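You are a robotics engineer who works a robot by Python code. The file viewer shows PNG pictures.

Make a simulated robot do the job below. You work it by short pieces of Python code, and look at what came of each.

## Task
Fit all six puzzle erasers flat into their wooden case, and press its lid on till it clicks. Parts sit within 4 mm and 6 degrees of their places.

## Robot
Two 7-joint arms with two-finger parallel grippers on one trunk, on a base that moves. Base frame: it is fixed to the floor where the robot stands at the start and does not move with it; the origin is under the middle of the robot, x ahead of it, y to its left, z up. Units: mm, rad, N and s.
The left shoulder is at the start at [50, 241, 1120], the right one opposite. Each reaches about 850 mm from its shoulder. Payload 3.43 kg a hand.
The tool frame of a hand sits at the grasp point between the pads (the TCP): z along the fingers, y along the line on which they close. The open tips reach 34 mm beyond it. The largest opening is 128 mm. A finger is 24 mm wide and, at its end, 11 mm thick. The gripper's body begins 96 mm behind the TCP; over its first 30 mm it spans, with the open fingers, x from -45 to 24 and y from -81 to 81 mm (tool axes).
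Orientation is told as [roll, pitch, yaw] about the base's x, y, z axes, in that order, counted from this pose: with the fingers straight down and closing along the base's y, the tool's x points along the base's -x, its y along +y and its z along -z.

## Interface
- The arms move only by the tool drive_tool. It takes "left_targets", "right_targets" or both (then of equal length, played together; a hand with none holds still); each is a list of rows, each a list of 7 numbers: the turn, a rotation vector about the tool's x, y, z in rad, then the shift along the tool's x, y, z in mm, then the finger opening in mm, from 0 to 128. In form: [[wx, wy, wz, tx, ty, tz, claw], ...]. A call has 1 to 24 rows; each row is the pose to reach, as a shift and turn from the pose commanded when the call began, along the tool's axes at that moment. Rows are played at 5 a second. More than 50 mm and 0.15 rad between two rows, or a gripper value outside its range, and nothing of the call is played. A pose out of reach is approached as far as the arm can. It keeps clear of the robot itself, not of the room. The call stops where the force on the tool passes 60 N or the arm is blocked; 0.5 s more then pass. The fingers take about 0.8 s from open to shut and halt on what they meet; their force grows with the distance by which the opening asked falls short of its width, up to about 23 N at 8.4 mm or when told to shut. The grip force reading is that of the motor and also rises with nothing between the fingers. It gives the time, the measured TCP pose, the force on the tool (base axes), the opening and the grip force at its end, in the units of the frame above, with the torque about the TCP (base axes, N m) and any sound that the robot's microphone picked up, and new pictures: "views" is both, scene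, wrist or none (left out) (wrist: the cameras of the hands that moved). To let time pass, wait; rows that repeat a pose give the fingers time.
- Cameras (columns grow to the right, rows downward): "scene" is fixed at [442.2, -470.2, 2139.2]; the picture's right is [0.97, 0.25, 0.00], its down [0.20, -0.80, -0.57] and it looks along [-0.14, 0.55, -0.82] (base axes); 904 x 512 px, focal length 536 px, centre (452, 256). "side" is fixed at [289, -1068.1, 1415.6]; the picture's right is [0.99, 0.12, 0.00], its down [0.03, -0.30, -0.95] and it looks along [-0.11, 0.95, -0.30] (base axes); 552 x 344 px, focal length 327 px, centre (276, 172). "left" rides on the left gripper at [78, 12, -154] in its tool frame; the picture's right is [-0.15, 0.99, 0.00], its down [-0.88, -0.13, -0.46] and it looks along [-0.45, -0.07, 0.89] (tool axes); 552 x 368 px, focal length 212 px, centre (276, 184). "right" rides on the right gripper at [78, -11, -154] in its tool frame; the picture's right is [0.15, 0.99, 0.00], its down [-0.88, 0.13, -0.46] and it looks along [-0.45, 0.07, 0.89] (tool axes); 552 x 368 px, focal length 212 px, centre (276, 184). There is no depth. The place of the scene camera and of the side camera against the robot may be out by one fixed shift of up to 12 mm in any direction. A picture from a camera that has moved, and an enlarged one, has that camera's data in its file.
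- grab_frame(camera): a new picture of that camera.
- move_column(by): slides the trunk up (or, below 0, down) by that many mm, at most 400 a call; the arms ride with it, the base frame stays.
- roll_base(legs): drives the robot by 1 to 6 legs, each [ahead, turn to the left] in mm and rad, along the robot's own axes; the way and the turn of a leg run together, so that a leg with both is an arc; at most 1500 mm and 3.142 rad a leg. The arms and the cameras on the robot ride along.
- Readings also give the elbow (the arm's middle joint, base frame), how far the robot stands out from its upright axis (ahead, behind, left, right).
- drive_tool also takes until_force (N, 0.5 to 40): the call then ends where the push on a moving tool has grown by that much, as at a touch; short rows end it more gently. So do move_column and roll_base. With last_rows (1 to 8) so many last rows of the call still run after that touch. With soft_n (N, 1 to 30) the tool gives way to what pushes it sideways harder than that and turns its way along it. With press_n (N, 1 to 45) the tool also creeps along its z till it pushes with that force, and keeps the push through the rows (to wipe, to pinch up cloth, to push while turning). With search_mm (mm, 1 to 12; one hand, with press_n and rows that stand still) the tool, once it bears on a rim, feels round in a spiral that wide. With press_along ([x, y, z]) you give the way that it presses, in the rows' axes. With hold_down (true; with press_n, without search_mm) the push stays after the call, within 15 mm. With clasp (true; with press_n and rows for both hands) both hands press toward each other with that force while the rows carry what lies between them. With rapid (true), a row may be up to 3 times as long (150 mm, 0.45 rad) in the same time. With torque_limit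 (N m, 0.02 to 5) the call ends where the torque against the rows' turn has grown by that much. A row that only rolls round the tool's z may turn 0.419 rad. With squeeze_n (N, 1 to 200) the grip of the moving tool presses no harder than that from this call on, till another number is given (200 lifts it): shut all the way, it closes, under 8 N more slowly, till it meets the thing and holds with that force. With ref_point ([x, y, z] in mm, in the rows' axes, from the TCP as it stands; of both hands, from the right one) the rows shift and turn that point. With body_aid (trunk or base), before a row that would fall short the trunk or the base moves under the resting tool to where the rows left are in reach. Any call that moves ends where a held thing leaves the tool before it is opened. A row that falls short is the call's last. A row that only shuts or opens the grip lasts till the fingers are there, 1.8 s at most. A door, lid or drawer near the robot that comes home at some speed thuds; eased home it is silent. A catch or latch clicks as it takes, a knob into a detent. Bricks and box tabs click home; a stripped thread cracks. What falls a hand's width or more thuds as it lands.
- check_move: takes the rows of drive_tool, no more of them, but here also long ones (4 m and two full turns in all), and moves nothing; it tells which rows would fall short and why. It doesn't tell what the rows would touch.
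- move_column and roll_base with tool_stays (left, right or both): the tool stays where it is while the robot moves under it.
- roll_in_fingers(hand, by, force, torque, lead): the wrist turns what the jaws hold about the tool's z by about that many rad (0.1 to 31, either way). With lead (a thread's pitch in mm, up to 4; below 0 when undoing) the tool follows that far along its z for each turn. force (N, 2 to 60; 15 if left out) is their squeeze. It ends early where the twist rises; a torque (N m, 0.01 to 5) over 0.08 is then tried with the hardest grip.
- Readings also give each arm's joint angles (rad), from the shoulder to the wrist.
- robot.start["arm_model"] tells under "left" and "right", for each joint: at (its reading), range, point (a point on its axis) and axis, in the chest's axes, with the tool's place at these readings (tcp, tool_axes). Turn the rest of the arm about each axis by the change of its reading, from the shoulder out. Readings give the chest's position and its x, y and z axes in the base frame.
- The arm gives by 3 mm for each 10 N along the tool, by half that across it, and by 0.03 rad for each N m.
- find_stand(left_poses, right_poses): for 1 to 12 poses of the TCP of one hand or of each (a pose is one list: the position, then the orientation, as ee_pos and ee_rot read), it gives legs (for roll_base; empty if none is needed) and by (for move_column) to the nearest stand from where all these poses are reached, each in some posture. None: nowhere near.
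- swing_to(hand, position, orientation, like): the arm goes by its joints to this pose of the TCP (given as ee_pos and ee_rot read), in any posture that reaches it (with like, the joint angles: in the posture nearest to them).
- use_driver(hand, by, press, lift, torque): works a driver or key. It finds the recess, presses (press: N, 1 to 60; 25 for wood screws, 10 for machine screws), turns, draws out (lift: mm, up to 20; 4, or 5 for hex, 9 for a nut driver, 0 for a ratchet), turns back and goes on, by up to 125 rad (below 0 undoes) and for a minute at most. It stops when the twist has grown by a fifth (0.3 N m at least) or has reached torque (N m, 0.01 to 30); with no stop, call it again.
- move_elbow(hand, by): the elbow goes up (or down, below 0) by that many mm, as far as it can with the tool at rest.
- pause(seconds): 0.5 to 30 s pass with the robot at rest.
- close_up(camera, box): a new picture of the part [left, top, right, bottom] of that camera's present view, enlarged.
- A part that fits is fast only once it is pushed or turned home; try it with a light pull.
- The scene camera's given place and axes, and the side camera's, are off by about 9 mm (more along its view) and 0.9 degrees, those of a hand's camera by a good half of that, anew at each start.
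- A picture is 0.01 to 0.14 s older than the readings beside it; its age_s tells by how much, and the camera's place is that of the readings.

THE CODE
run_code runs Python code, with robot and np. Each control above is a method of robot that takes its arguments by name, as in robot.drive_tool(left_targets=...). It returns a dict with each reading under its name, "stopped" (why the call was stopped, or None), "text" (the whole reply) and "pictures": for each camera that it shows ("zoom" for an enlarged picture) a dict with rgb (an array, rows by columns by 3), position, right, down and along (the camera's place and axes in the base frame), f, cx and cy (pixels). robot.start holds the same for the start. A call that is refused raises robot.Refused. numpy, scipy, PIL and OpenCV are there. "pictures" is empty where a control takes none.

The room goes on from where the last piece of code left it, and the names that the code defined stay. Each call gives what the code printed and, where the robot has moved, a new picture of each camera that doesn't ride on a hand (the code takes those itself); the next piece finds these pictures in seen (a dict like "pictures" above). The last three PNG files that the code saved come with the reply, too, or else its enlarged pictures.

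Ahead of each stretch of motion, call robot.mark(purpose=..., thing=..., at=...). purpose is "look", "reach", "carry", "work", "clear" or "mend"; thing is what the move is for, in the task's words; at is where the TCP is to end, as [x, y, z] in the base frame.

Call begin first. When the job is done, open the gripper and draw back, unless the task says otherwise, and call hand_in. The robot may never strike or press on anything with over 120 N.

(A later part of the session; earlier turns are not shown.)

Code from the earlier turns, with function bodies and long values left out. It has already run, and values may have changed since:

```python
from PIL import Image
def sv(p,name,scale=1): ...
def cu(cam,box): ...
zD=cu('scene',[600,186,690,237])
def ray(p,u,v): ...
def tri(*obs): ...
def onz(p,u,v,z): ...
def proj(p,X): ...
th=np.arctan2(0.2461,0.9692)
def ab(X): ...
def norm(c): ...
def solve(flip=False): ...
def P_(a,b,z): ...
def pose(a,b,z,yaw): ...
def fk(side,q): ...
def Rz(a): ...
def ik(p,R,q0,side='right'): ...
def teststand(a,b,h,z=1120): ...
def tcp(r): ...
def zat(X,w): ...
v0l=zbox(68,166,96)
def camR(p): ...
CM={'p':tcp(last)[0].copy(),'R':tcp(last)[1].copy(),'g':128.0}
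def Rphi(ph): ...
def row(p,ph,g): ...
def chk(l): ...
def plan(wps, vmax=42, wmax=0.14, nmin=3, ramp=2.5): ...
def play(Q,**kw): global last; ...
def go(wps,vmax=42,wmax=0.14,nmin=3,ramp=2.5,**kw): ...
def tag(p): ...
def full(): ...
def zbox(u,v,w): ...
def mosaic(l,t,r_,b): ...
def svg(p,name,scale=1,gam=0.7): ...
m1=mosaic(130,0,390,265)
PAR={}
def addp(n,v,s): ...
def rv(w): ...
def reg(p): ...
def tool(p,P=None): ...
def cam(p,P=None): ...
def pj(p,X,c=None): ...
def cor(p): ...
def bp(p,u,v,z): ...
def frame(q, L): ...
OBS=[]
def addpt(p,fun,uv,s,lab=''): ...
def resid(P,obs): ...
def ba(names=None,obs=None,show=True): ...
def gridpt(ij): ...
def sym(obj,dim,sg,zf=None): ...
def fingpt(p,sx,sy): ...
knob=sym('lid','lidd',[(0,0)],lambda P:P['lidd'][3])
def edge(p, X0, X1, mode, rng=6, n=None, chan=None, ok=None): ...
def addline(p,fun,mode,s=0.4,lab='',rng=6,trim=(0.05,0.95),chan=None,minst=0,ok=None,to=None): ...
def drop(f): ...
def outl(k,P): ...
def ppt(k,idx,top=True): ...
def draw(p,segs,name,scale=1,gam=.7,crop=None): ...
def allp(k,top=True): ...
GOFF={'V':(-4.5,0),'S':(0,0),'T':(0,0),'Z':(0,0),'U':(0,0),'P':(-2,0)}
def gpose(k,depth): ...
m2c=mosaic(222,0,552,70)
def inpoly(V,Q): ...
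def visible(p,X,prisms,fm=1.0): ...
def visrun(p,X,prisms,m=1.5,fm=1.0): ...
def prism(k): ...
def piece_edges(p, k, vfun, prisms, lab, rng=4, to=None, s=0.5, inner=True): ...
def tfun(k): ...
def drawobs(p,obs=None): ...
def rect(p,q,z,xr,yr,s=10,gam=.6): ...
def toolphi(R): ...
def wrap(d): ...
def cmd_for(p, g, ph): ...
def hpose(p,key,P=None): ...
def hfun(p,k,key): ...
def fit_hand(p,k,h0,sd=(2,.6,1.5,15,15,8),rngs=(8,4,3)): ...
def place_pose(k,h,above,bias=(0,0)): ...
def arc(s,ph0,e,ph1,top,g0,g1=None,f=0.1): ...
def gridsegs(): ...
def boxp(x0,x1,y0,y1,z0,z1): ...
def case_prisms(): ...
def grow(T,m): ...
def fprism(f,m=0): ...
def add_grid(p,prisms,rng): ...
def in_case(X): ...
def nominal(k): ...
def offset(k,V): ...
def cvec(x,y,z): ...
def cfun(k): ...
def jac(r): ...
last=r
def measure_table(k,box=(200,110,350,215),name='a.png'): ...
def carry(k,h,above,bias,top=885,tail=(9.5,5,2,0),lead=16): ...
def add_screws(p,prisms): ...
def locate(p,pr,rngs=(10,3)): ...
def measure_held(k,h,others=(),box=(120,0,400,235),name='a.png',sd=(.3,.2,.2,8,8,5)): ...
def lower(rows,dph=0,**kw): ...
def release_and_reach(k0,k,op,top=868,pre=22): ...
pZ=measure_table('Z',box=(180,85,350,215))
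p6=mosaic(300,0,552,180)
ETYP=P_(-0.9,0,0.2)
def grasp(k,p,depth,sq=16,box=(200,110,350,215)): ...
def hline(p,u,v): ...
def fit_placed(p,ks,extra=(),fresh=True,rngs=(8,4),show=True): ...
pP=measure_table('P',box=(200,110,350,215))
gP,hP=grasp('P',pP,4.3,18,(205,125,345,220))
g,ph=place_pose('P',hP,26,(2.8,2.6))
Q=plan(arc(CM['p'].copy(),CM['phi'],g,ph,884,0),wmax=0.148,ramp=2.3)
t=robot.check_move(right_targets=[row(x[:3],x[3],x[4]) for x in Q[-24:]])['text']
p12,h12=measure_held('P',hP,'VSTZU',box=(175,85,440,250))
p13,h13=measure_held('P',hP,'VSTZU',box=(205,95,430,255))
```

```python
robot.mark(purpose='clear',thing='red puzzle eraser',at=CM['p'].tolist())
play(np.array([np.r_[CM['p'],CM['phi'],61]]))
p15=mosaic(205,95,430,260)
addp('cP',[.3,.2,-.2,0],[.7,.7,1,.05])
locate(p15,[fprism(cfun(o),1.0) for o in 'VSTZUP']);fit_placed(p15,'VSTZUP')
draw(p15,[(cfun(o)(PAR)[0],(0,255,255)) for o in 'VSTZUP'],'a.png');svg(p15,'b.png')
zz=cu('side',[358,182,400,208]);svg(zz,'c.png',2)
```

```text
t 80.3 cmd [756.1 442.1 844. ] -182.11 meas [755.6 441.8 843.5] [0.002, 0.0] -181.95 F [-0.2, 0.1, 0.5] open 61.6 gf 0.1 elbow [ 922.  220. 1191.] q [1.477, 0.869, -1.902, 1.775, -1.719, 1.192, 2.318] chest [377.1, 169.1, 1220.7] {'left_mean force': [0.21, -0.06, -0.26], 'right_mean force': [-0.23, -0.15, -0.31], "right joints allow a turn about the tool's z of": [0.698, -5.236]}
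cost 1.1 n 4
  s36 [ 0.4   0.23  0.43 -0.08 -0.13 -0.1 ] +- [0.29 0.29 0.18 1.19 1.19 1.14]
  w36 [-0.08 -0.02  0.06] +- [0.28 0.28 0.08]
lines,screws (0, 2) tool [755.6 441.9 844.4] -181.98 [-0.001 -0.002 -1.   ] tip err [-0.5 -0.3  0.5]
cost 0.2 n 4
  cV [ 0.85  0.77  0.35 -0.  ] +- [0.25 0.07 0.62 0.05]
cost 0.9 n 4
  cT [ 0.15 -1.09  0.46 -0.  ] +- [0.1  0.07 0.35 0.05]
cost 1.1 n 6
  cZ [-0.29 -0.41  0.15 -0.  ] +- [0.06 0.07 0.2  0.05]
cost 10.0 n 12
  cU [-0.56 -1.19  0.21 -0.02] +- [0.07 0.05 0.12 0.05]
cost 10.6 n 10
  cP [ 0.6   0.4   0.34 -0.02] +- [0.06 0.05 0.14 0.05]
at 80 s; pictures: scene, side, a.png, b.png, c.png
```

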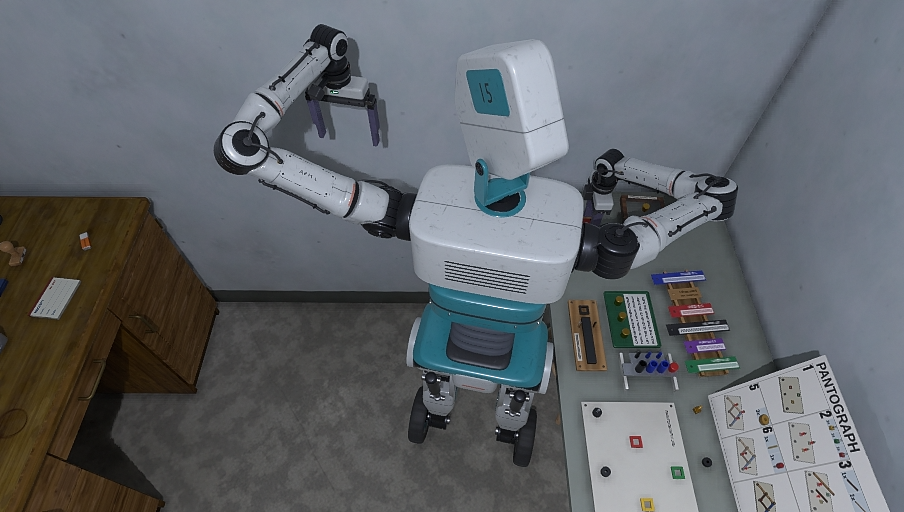

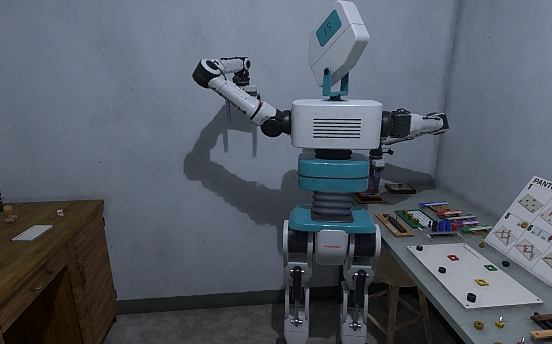

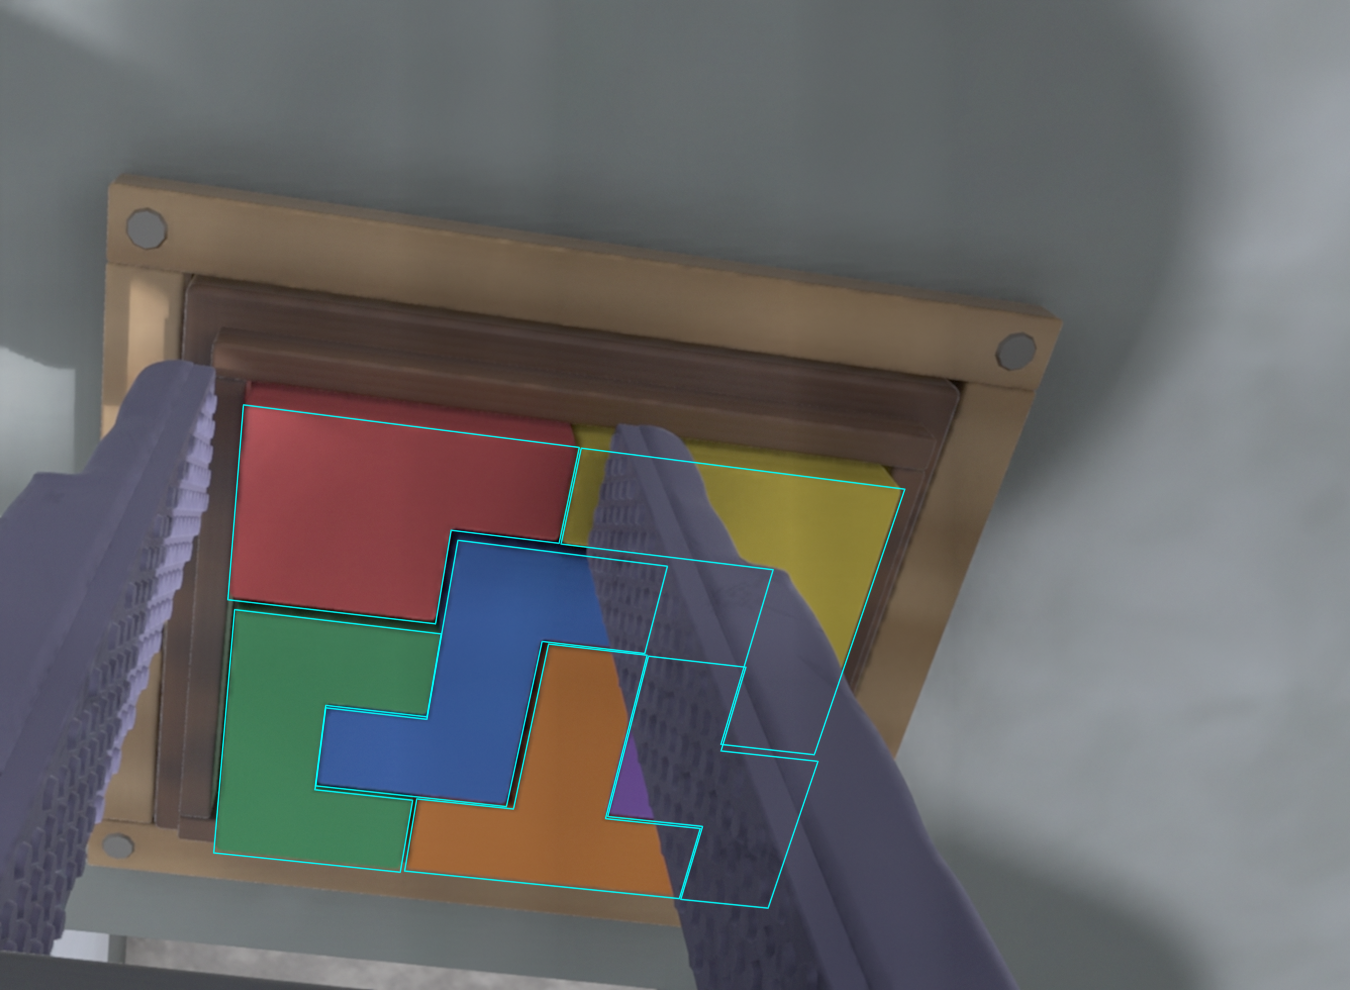

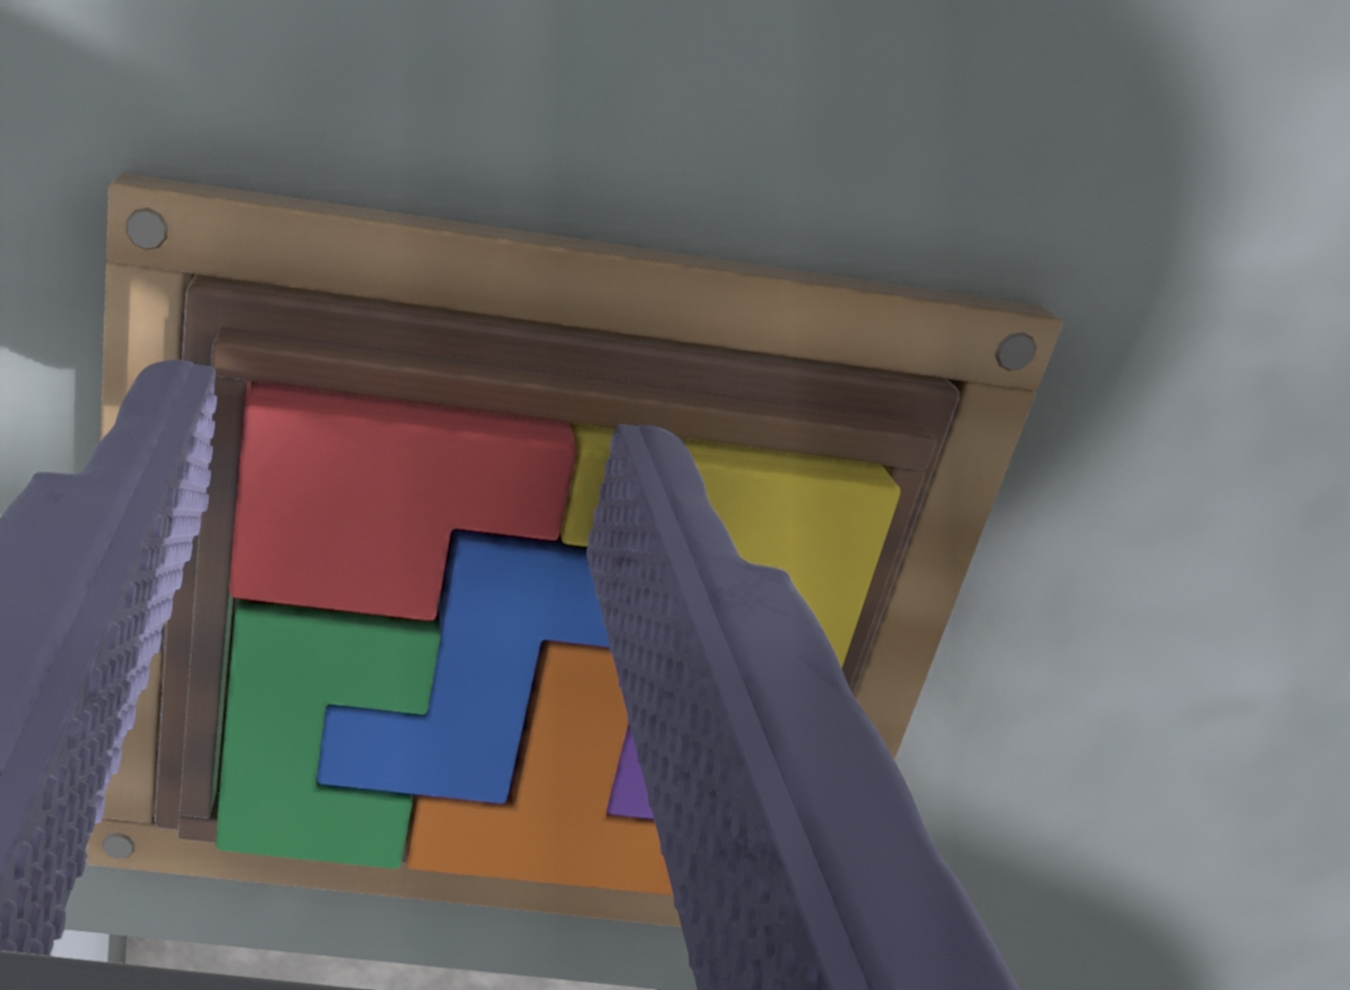

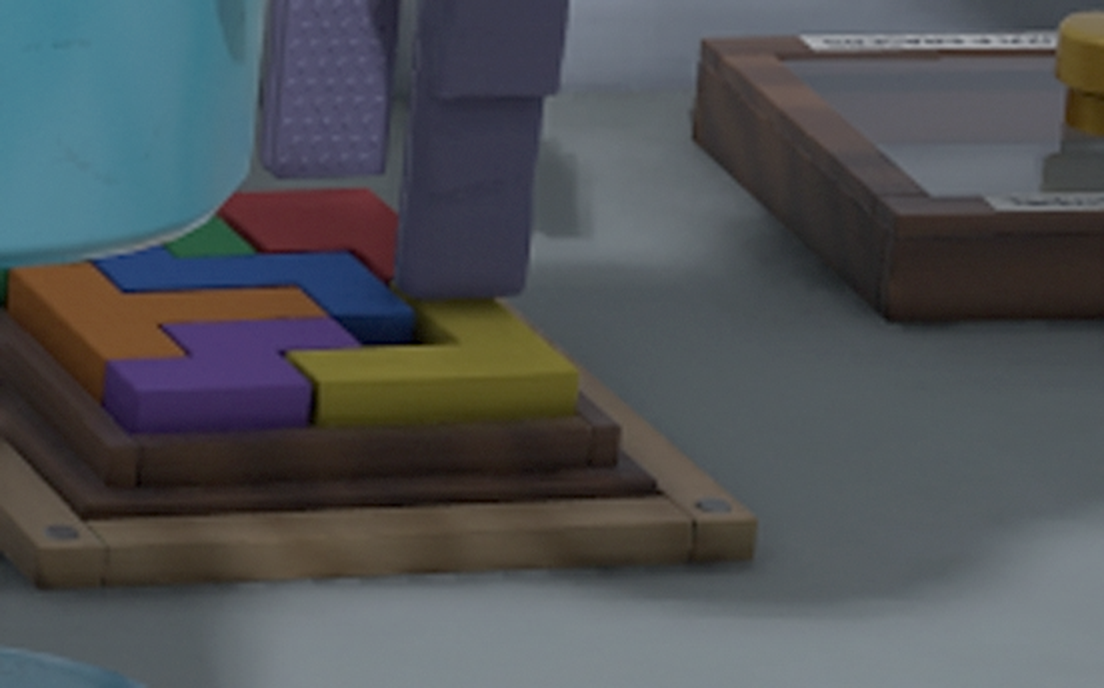

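```python
print('left table edge',ab(bp(m1,1558,955,PAR['tz'][0])),ab(bp(m1,895,1560,PAR['tz'][0])))
CW=np.array([(-1,1),(1,1),(1,-1),(-1,-1)],float)
addp('lab',[45,47,56],3);addp('win',[54.5,45.5],3)
def lid_on_table(P,L): return frame(P['lid'],L)
def lidfun(pose):
    def f(P):
        d=P['lidd'];return pose(P,np.c_[CW*d[:2],np.zeros(4)]),pose(P,np.c_[CW*d[:2],np.full(4,-d[2])])
    return f
Image.fromarray(np.hstack([rect(zD,PAR['lid'],0,(-75,75),(-70,70),6),rect(m1,PAR['lid'],0,(-75,75),(-70,70),6)])).save('b.png')
print(PAR['lid'],PAR['lidd'])
q=PAR['lid'];ktop=q[2]+PAR['lidd'][3]
g=P_(q[0],q[1],q[2]+34+4);s=CM['p'].copy();ph0=CM['phi'];ph=q[3]-180
e=P_(q[0],q[1],ktop+34+11)
Q=plan([(s+[0,0,10],ph0,61)]+arc(s+[0,0,10],ph0,e,ph,882,61,48))
t=robot.check_move(right_targets=[row(x[:3],x[3],x[4]) for x in Q]+[row(g,ph,30)])['text'];print(t,ab(Q[0,:3]-s),ab(Q[-1,:3]));assert 'every row' in t
robot.mark(purpose='reach',thing='lid of the wooden case',at=g.tolist())
play(Q)
pL=mosaic(170,70,390,235)
draw(pL,[(lidfun(lid_on_table)(PAR)[0],(0,255,255))],'a.png')
```

```text
left table edge [719.3 605.5 779. ] [979.8 596.6 779. ]
[942.027 502.731 802.216  -5.635] [66.555 57.125 22.537 20.824]
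every row is in reach [0.  0.  7.9] [942.  502.7 868. ]
t 82.4 cmd [942.  502.7 868. ] -185.63 meas [940.6 503.3 869.7] [0.0, -0.002] -185.33 F [-0.3, -0.5, -0.3] open 48.5 gf 0.0 elbow [ 923.  218. 1196.] q [1.477, 0.88, -1.819, 1.117, -1.478, 1.255, 1.662] chest [377.1, 169.0, 1220.7] {"right joints allow a turn about the tool's z of": [1.222, -4.538]}
at 82 s; pictures: scene, side, b.png, a.png
```

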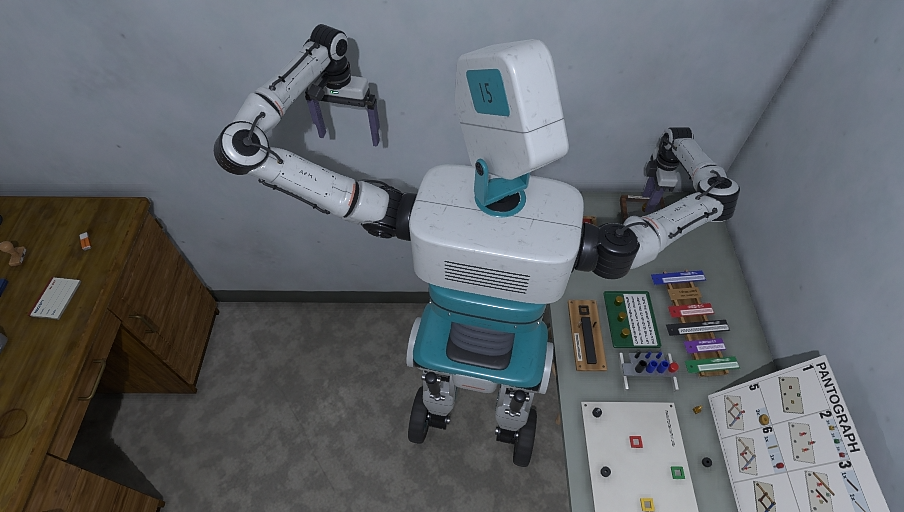

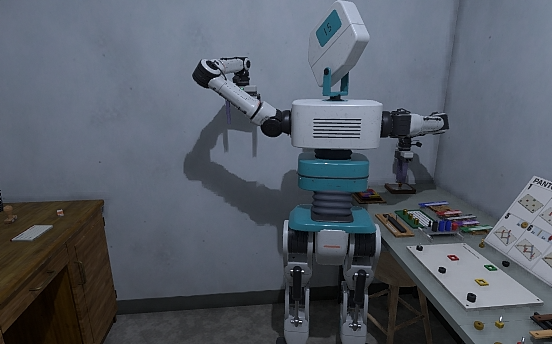

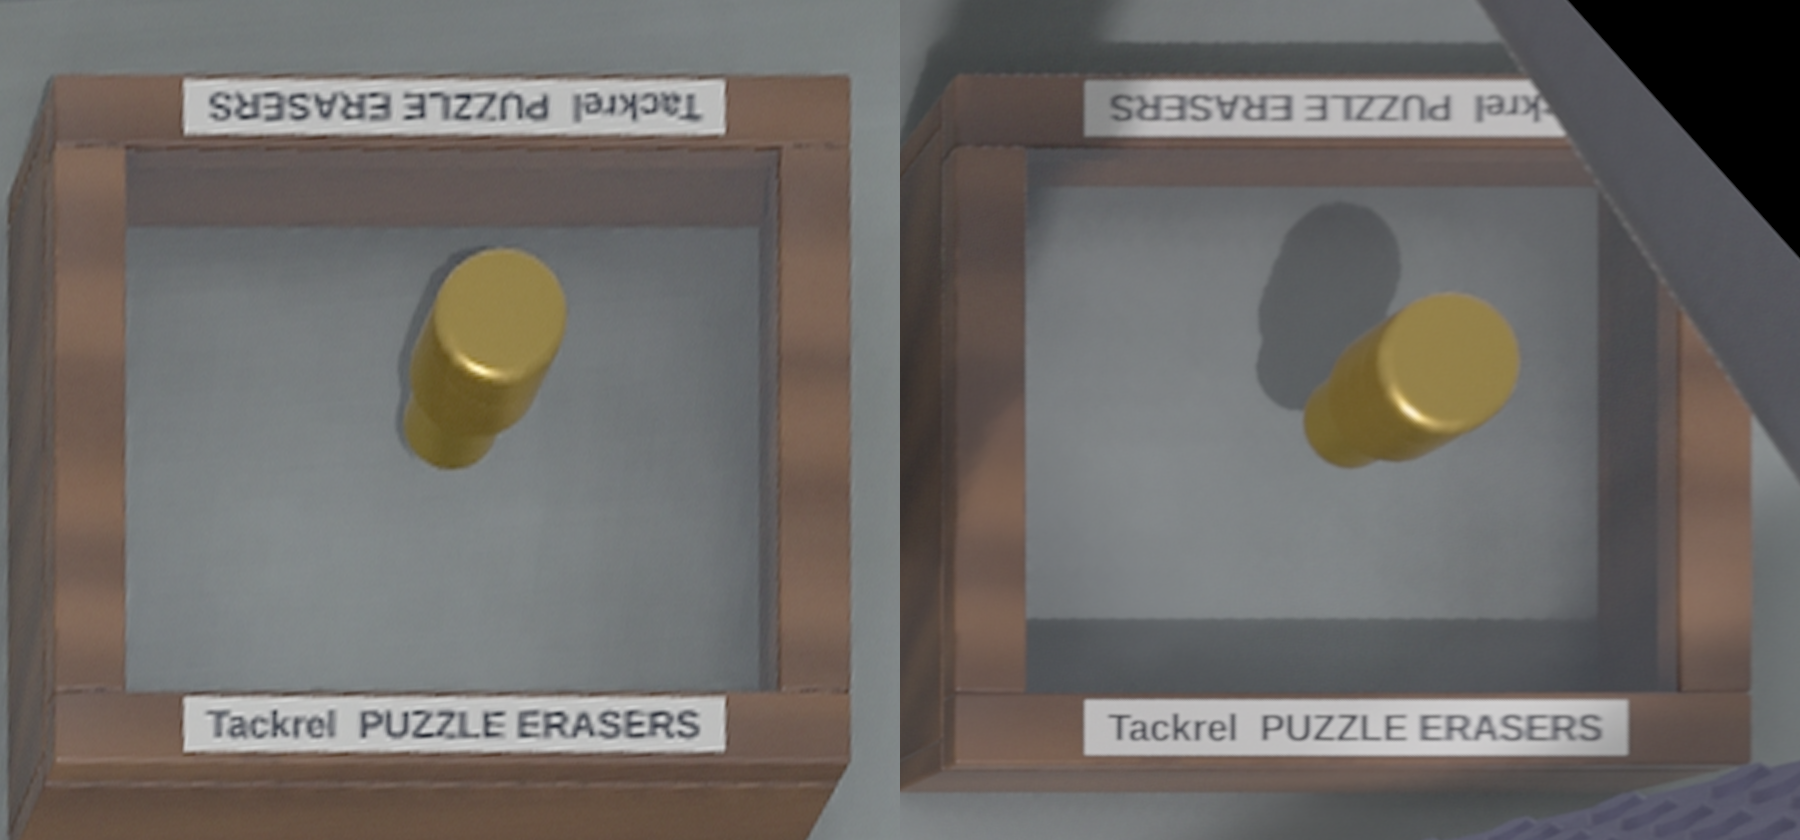

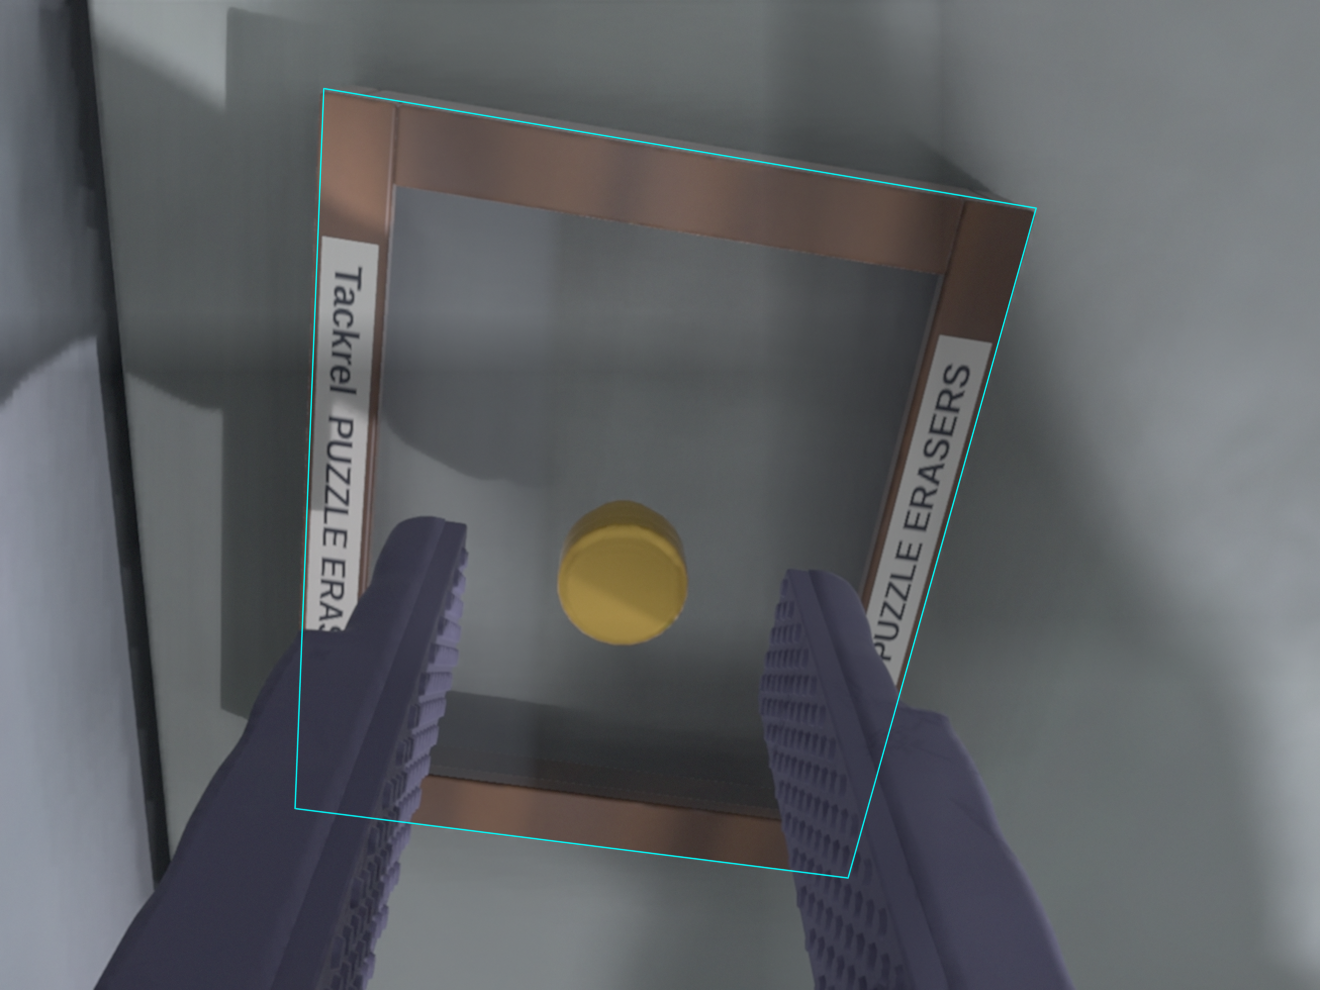

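```python
addp('lab',[45.1,46.7,55.9],2);addp('lin',[61.3,52.3],2)
def lid_lines(p,pose,rng,to=None,inner=True):
    d=PAR['lidd'];kn=(pose(PAR,np.c_[CW*12,np.zeros(4)]),pose(PAR,[0,0,0])[0,2],pose(PAR,[0,0,22])[0,2]);n=0
    o=cam(p)[0];C=pose(PAR,[0,0,0])[0];ax=pose(PAR,np.eye(3))-C;ol=ax@(o-C)
    E=[]
    for sy in (-1,1):
        for k in (1,2): E.append((lambda P,sy=sy,k=k:pose(P,[(-P['lab'][0],sy*P['lab'][k],0),(P['lab'][0],sy*P['lab'][k],0)]),.4,[kn]))
        for sx in (-1,1): E.append((lambda P,sy=sy,sx=sx:pose(P,[(sx*P['lab'][0],sy*P['lab'][1],0),(sx*P['lab'][0],sy*P['lab'][2],0)]),.5,[kn]))
    for a in (0,1):
        for s in (-1,1):
            def seg(v,w,z,a=a,s=s): return [(s*v,-w,z),(s*v,w,z)] if a==0 else [(-w,s*v,z),(w,s*v,z)]
            near=s*ol[a]-d[a]
            if near<0: E.append((lambda P,seg=seg,a=a:pose(P,seg(P['lidd'][a]-.1,P['lidd'][1-a],-.1)),.7,[kn]))
            elif near>0.15*ol[2]: E.append((lambda P,seg=seg,a=a:pose(P,seg(P['lidd'][a]-.1,P['lidd'][1-a],-P['lidd'][2]+.1)),1.,[]))
            if inner and -near>0.5*ol[2]: E.append((lambda P,seg=seg,a=a:pose(P,seg(P['lin'][a],25,-P['lidd'][2])),1.,[kn]))
    for f,s,pr in E:
        for tr in visrun(p,f(PAR),pr,1.0,2.0):
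            if addline(p,f,'edge',s,'lid',rng,tr,minst=1.2,to=to) is not None:n+=1
    return n
for r_ in (7,3):
    drop(lambda o:o[5]=='lid');print([lid_lines(p,lid_on_table,r_) for p in (zD,m1,m2c,p6,v0l,pL)])
    drop(lambda o:o[0] is pL and o[5]=='l0');addpt(pL,knob,[(622.5,584)],2,'l0')
    ba(['lid','lidd','lab','lin',reg(pL),reg(p6)],[o for o in OBS if o[5] in('lid','l0') or o[0] is pZ],show=r_==3)
print(ab(tool(pL)[0]),toolphi(tool(pL)[1]))
draw(pL,drawobs(pL),'a.png');draw(m1,[(o[1](PAR),(255,255,255)) for o in OBS if o[0] is m1 and o[5]=='lid'],'b.png',2,crop=(370,1050,1050,1590))
```

```text
[13, 13, 9, 5, 14, 9]
[13, 13, 9, 5, 14, 9]
cost 132.7 n 182
  lid [942.3  502.56 803.22  -5.65] +- [0.03 0.03 0.05 0.02]
  lidd [66.09 56.24 25.21 19.48] +- [0.06 0.05 0.18 0.47]
  lab [45.03 46.82 55.98] +- [0.03 0.02 0.02]
  lin [62.35 52.99] +- [0.27 0.17]
  s37 [ 0.6  -0.31  0.02 -0.14  1.03  0.3 ] +- [0.08 0.1  0.11 1.16 1.08 0.67]
  s21 [-0.02 -0.04  0.28 -0.32 -0.63  0.69] +- [0.08 0.07 0.11 1.09 1.05 0.49]
[942.6 503.2 868.9] -185.3320882998915
at 82 s; pictures: a.png, b.png
```

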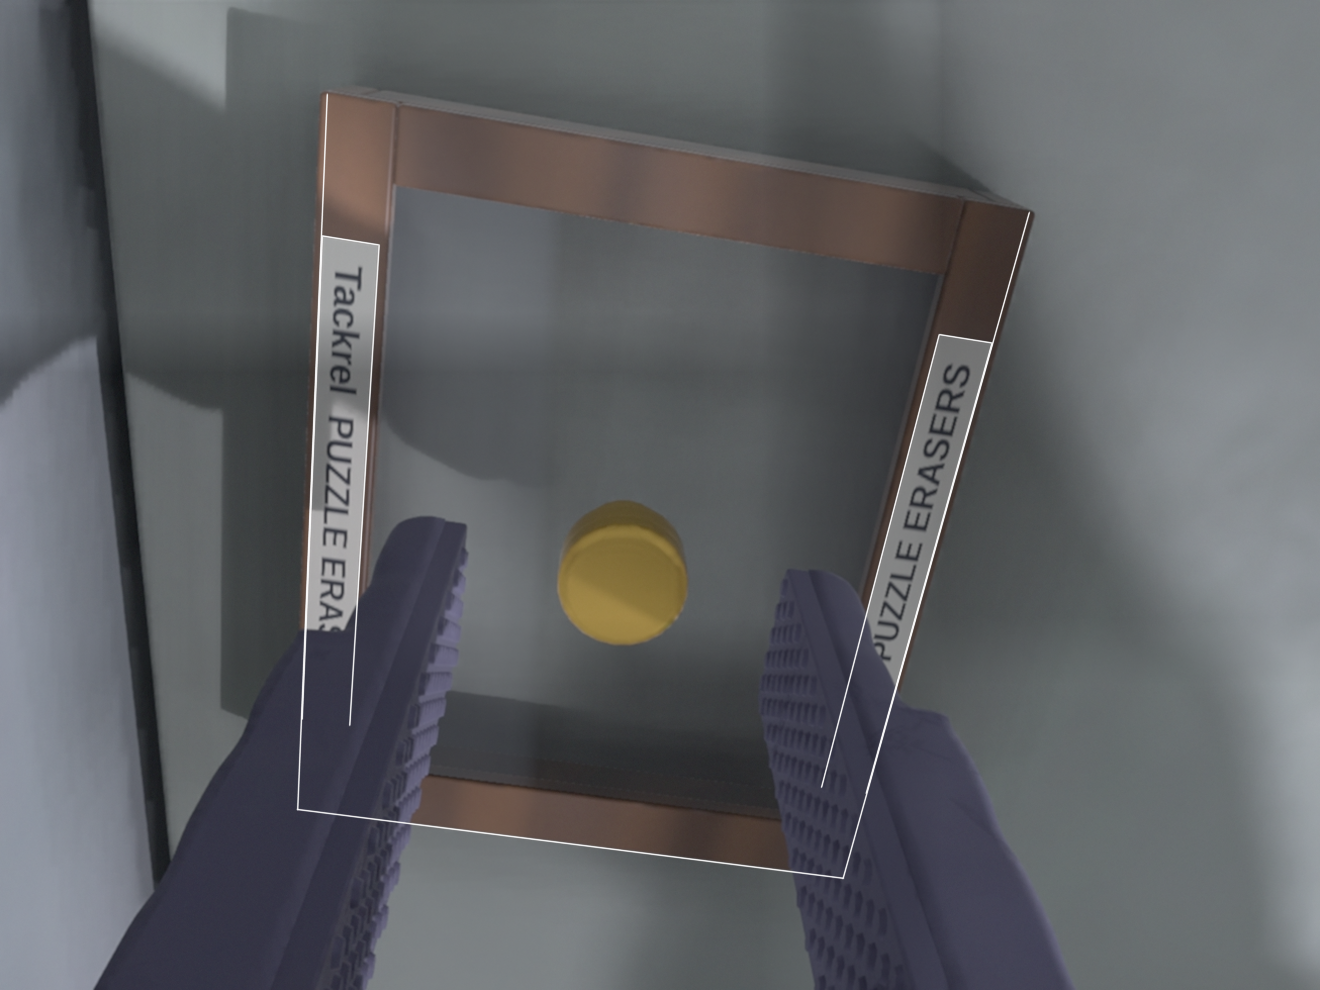

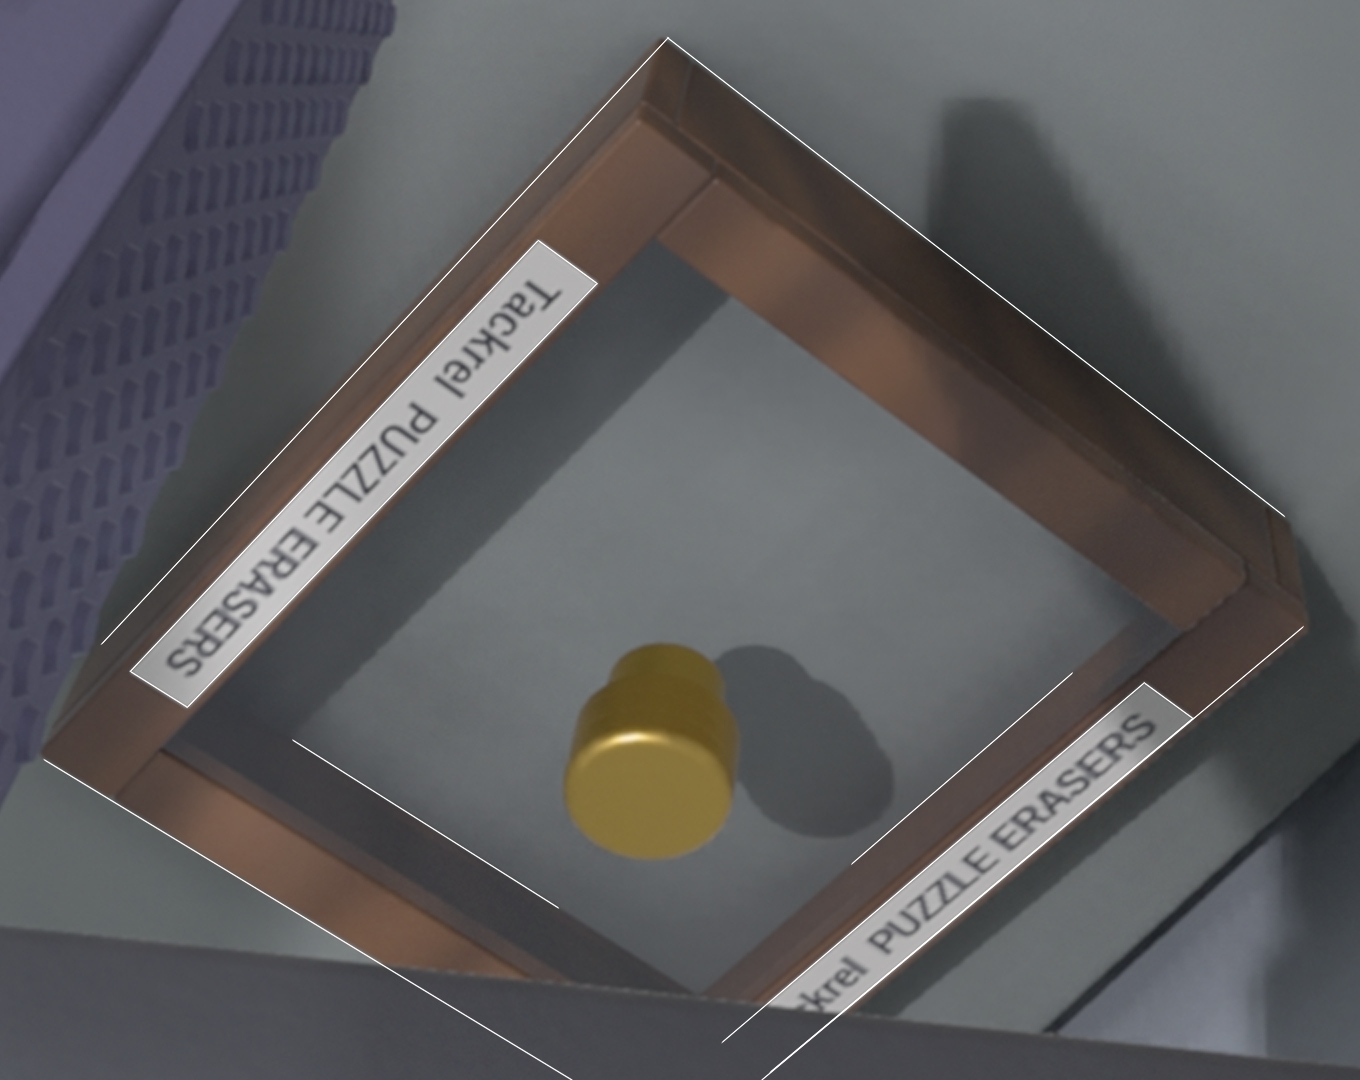

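```python
_ll=lid_lines
addp('win',[54.4,45.4],2)
def lid_lines(p,pose,rng,to=None,inner=True):
    tmp=[];_ll(p,pose,rng,tmp,inner);C=pose(PAR,[0,0,0])[0];ax=pose(PAR,np.eye(3))-C
    tmp=[o for o in tmp if not(o[4]==.7 and abs((np.diff(o[1](PAR),axis=0)@ax[0])[0])>50)]
    if 'fix' not in p:
        s=np.sign(ax[0]@(cam(p)[0]-C));f=lambda P:pose(P,[(s*P['win'][0],-42,-.5),(s*P['win'][0],42,-.5)])
        if abs(ax[0]@(cam(p)[0]-C))>60:
            for tr in visrun(p,f(PAR),[],1,2): addline(p,f,'edge',.6,'lid',rng,tr,minst=1.2,to=tmp)
    (OBS if to is None else to).extend(tmp);return len(tmp)
drop(lambda o:o[5]=='lid');print([lid_lines(p,lid_on_table,4) for p in (zD,m1,m2c,p6,v0l,pL)])
ba(['lid','lidd','lab','lin','win',reg(pL),reg(p6)],[o for o in OBS if o[5] in('lid','l0') or o[0] is pZ])
q=PAR['lid'];g0=P_(q[0],q[1],q[2]+34+4.0);g,ph=cmd_for(pL,g0,q[3]-180);g=0.5*g+0.5*(g0-ETYP);ph=CM['phi']
Q=plan([(g,ph,34)],vmax=14,ramp=1.5)
play(np.vstack([Q,np.r_[g,ph,0]]),squeeze_n=200)
def lid_in_hand(p):
    def pose(P,L):
        c,R=hpose(p,'hL',P);return c+np.atleast_2d(np.array(L,float))@R.T
    return pose
def fit_lid_hand(p,h0,sd,rngs=(8,4,3)):
    addp('hL',h0,sd);reg(p)
    for r_ in rngs:
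        ob=[];lid_lines(p,lid_in_hand(p),r_,ob,False);ba(['hL'],ob,show=r_==rngs[-1])
    return PAR['hL'].copy(),ob
gL=mosaic(190,70,380,235);hL,ob=fit_lid_hand(gL,[0,0,-4,0,0,0],(1.2,.4,1,5,5,10));draw(gL,drawobs(gL,ob),'b.png')
```

```text
[12, 13, 9, 5, 14, 8]
cost 85.7 n 178
  lid [942.29 502.6  803.19  -5.66] +- [0.02 0.03 0.05 0.02]
  lidd [66.19 57.2  24.21 19.48] +- [0.06 0.13 0.21 0.47]
  lab [45.04 46.83 55.99] +- [0.03 0.02 0.02]
  lin [61.44 52.18] +- [0.29 0.19]
  win [54.52 45.4 ] +- [0.04 2.  ]
  s37 [ 0.62 -0.28 -0.02 -0.16  1.36  0.29] +- [0.08 0.1  0.12 1.16 1.09 0.66]
  s21 [-0.03 -0.03  0.31 -0.56 -0.48  1.09] +- [0.08 0.07 0.11 1.09 1.05 0.49]
t 84.0 cmd [942.5 502.3 840.7] -185.63 meas [943.  501.9 840.3] [0.001, -0.006] -185.73 F [0.9, 0.1, -0.5] open 20.8 gf 23.3 elbow [ 918.  224. 1181.] q [1.415, 0.852, -1.819, 1.066, -1.477, 1.204, 1.649] chest [377.2, 169.1, 1220.7] {"right joints allow a turn about the tool's z of": [1.396, -4.538]}
cost 5.9 n 16
  hL [ 0.87 -0.06 -2.99 -0.93  8.91  2.82] +- [0.03 0.05 0.08 3.57 1.59 0.81]
at 84 s; pictures: scene, side, b.png
```

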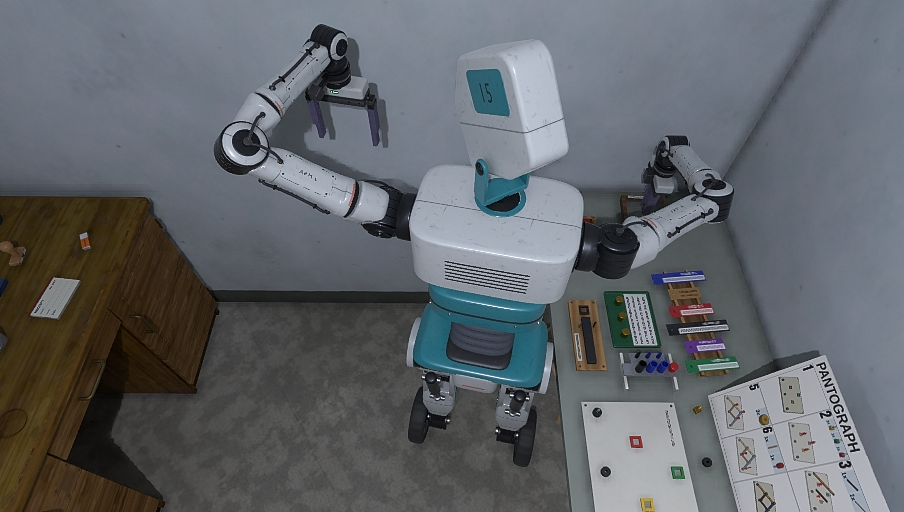

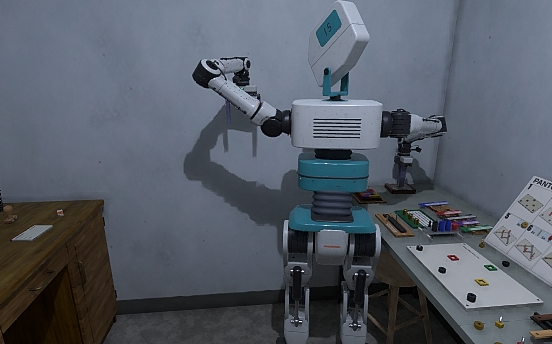

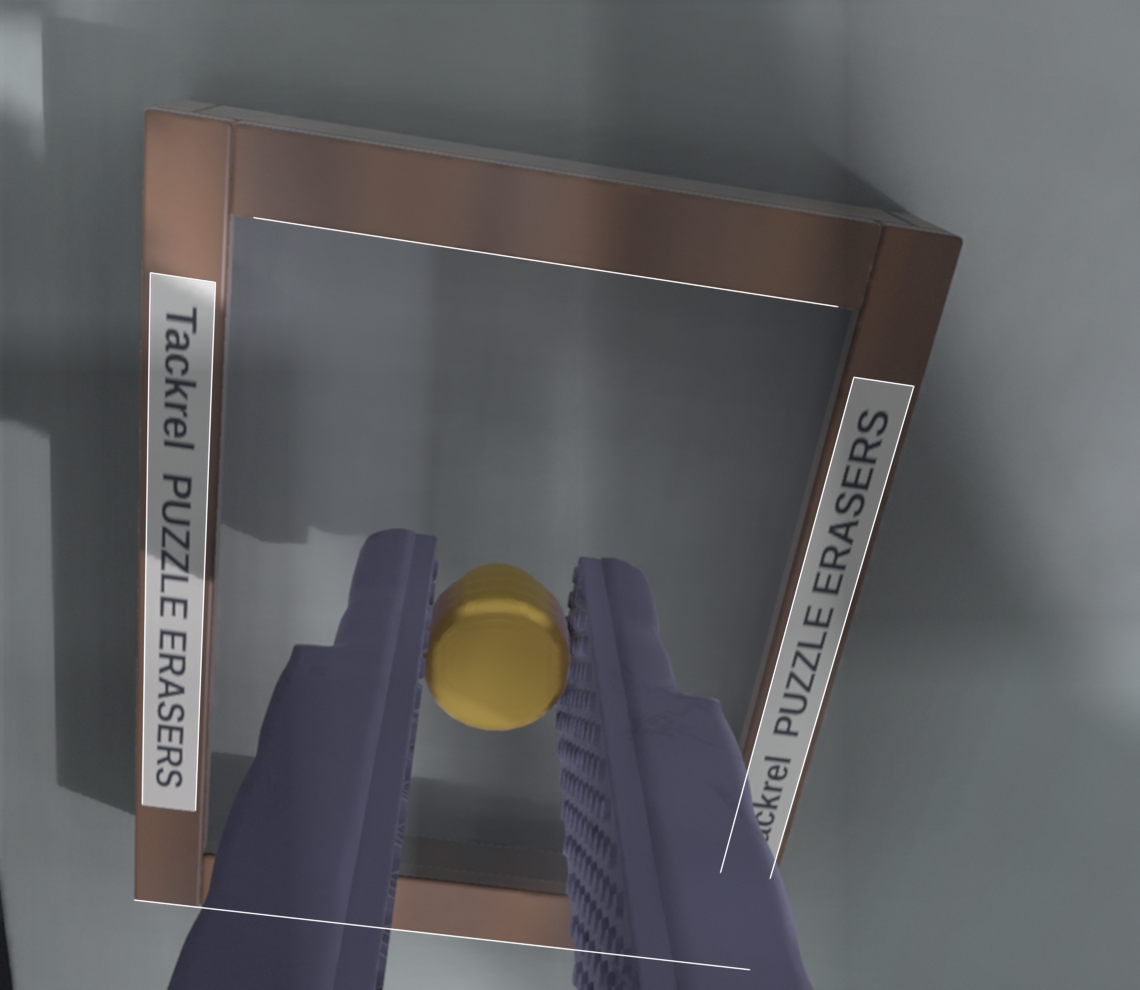

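```python
def lid_pose(h,above,bias=(0,0)):
    q=PAR['case'];ph=q[3]-90-np.degrees(h[5]*1e-3);c=frame(q,[*bias,above+PAR['lidd'][2]])[0]
    return c-Rz(np.radians(ph)+th)@np.array([h[0],h[1],-34+h[2]]),ph
g,ph=lid_pose(hL,12,(0.9,0.3))
Q=plan(arc(CM['p'].copy(),CM['phi'],g+[0,0,18],ph,900,0));Q=np.vstack([Q]+[np.r_[g+[0,0,z],ph,0] for z in (11,5.5,2,0)])
t=robot.check_move(right_targets=[row(x[:3],x[3],x[4]) for x in Q])['text'];print(len(Q),t);assert 'every row' in t
robot.mark(purpose='carry',thing='lid of the wooden case',at=lid_pose(hL,0)[0].tolist())
play(Q)
def measure_lid(h,name='a.png',sd=(.5,.3,.7,8,10,10)):
    p=mosaic(170,45,410,235);h,ob=fit_lid_hand(p,h,sd);f=lidfun(lid_in_hand(p))
    locate(p,[fprism(f,1.0)]);locate(p,[fprism(f,1.0)],(3,))
    for n,V in zip(('top','bottom'),f(PAR)):
        L=in_case(V);e=L[1]-L[0];print(n,L.mean(0).round(2),'yaw',round(wrap(np.degrees(np.arctan2(e[1],e[0]))+90),2),'corners z',L[:,2].round(2))
    draw(p,drawobs(p,ob),name);return p,h
p16,h16=measure_lid(hL)
zz=cu('side',[358,180,400,206]);svg(zz,'c.png',2)
```

```text
19 every row is in reach
t 88.1 cmd [716.5 416.8 864.5] -91.91 meas [715.5 415.5 865.8] [-0.005, 0.002] -92.11 F [0.0, -0.5, 0.1] open 20.8 gf 23.0 elbow [ 920.  218. 1201.] q [1.52, 0.871, -1.906, 1.946, -1.744, 1.23, 0.916] chest [377.1, 169.1, 1220.5] {"right joints allow a turn about the tool's z of": [2.094, -3.84]}
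cost 3.3 n 16
  hL [ 0.87 -0.05 -3.01 -1.77 10.41  2.61] +- [0.04 0.05 0.08 4.27 1.64 0.89]
cost 5.6 n 4
  s39 [ 0.6   1.01  0.96  0.45 -0.15  0.01] +- [0.3  0.29 0.22 1.18 1.19 1.14]
  w39 [-0.15 -0.15 -0.01] +- [0.28 0.28 0.08]
lines,screws (0, 2) tool [716.  416.1 866.3] -92.14 [-0.005  0.001 -1.   ] tip err [-0.7 -0.7  1.8]
cost 5.6 n 4
  s39 [ 0.6   1.01  0.96  0.45 -0.15  0.01] +- [0.3  0.29 0.22 1.18 1.19 1.14]
  w39 [-0.15 -0.15 -0.01] +- [0.28 0.28 0.08]
lines,screws (0, 2) tool [716.  416.1 866.3] -92.14 [-0.005  0.001 -1.   ] tip err [-0.7 -0.7  1.8]
top [ 0.19 -0.39 38.  ] yaw -0.24 corners z [38.43 36.8  37.56 39.19]
bottom [ 0.03 -0.09 13.79] yaw -0.24 corners z [14.23 12.6  13.35 14.98]
at 88 s; pictures: scene, side, a.png, c.png
```

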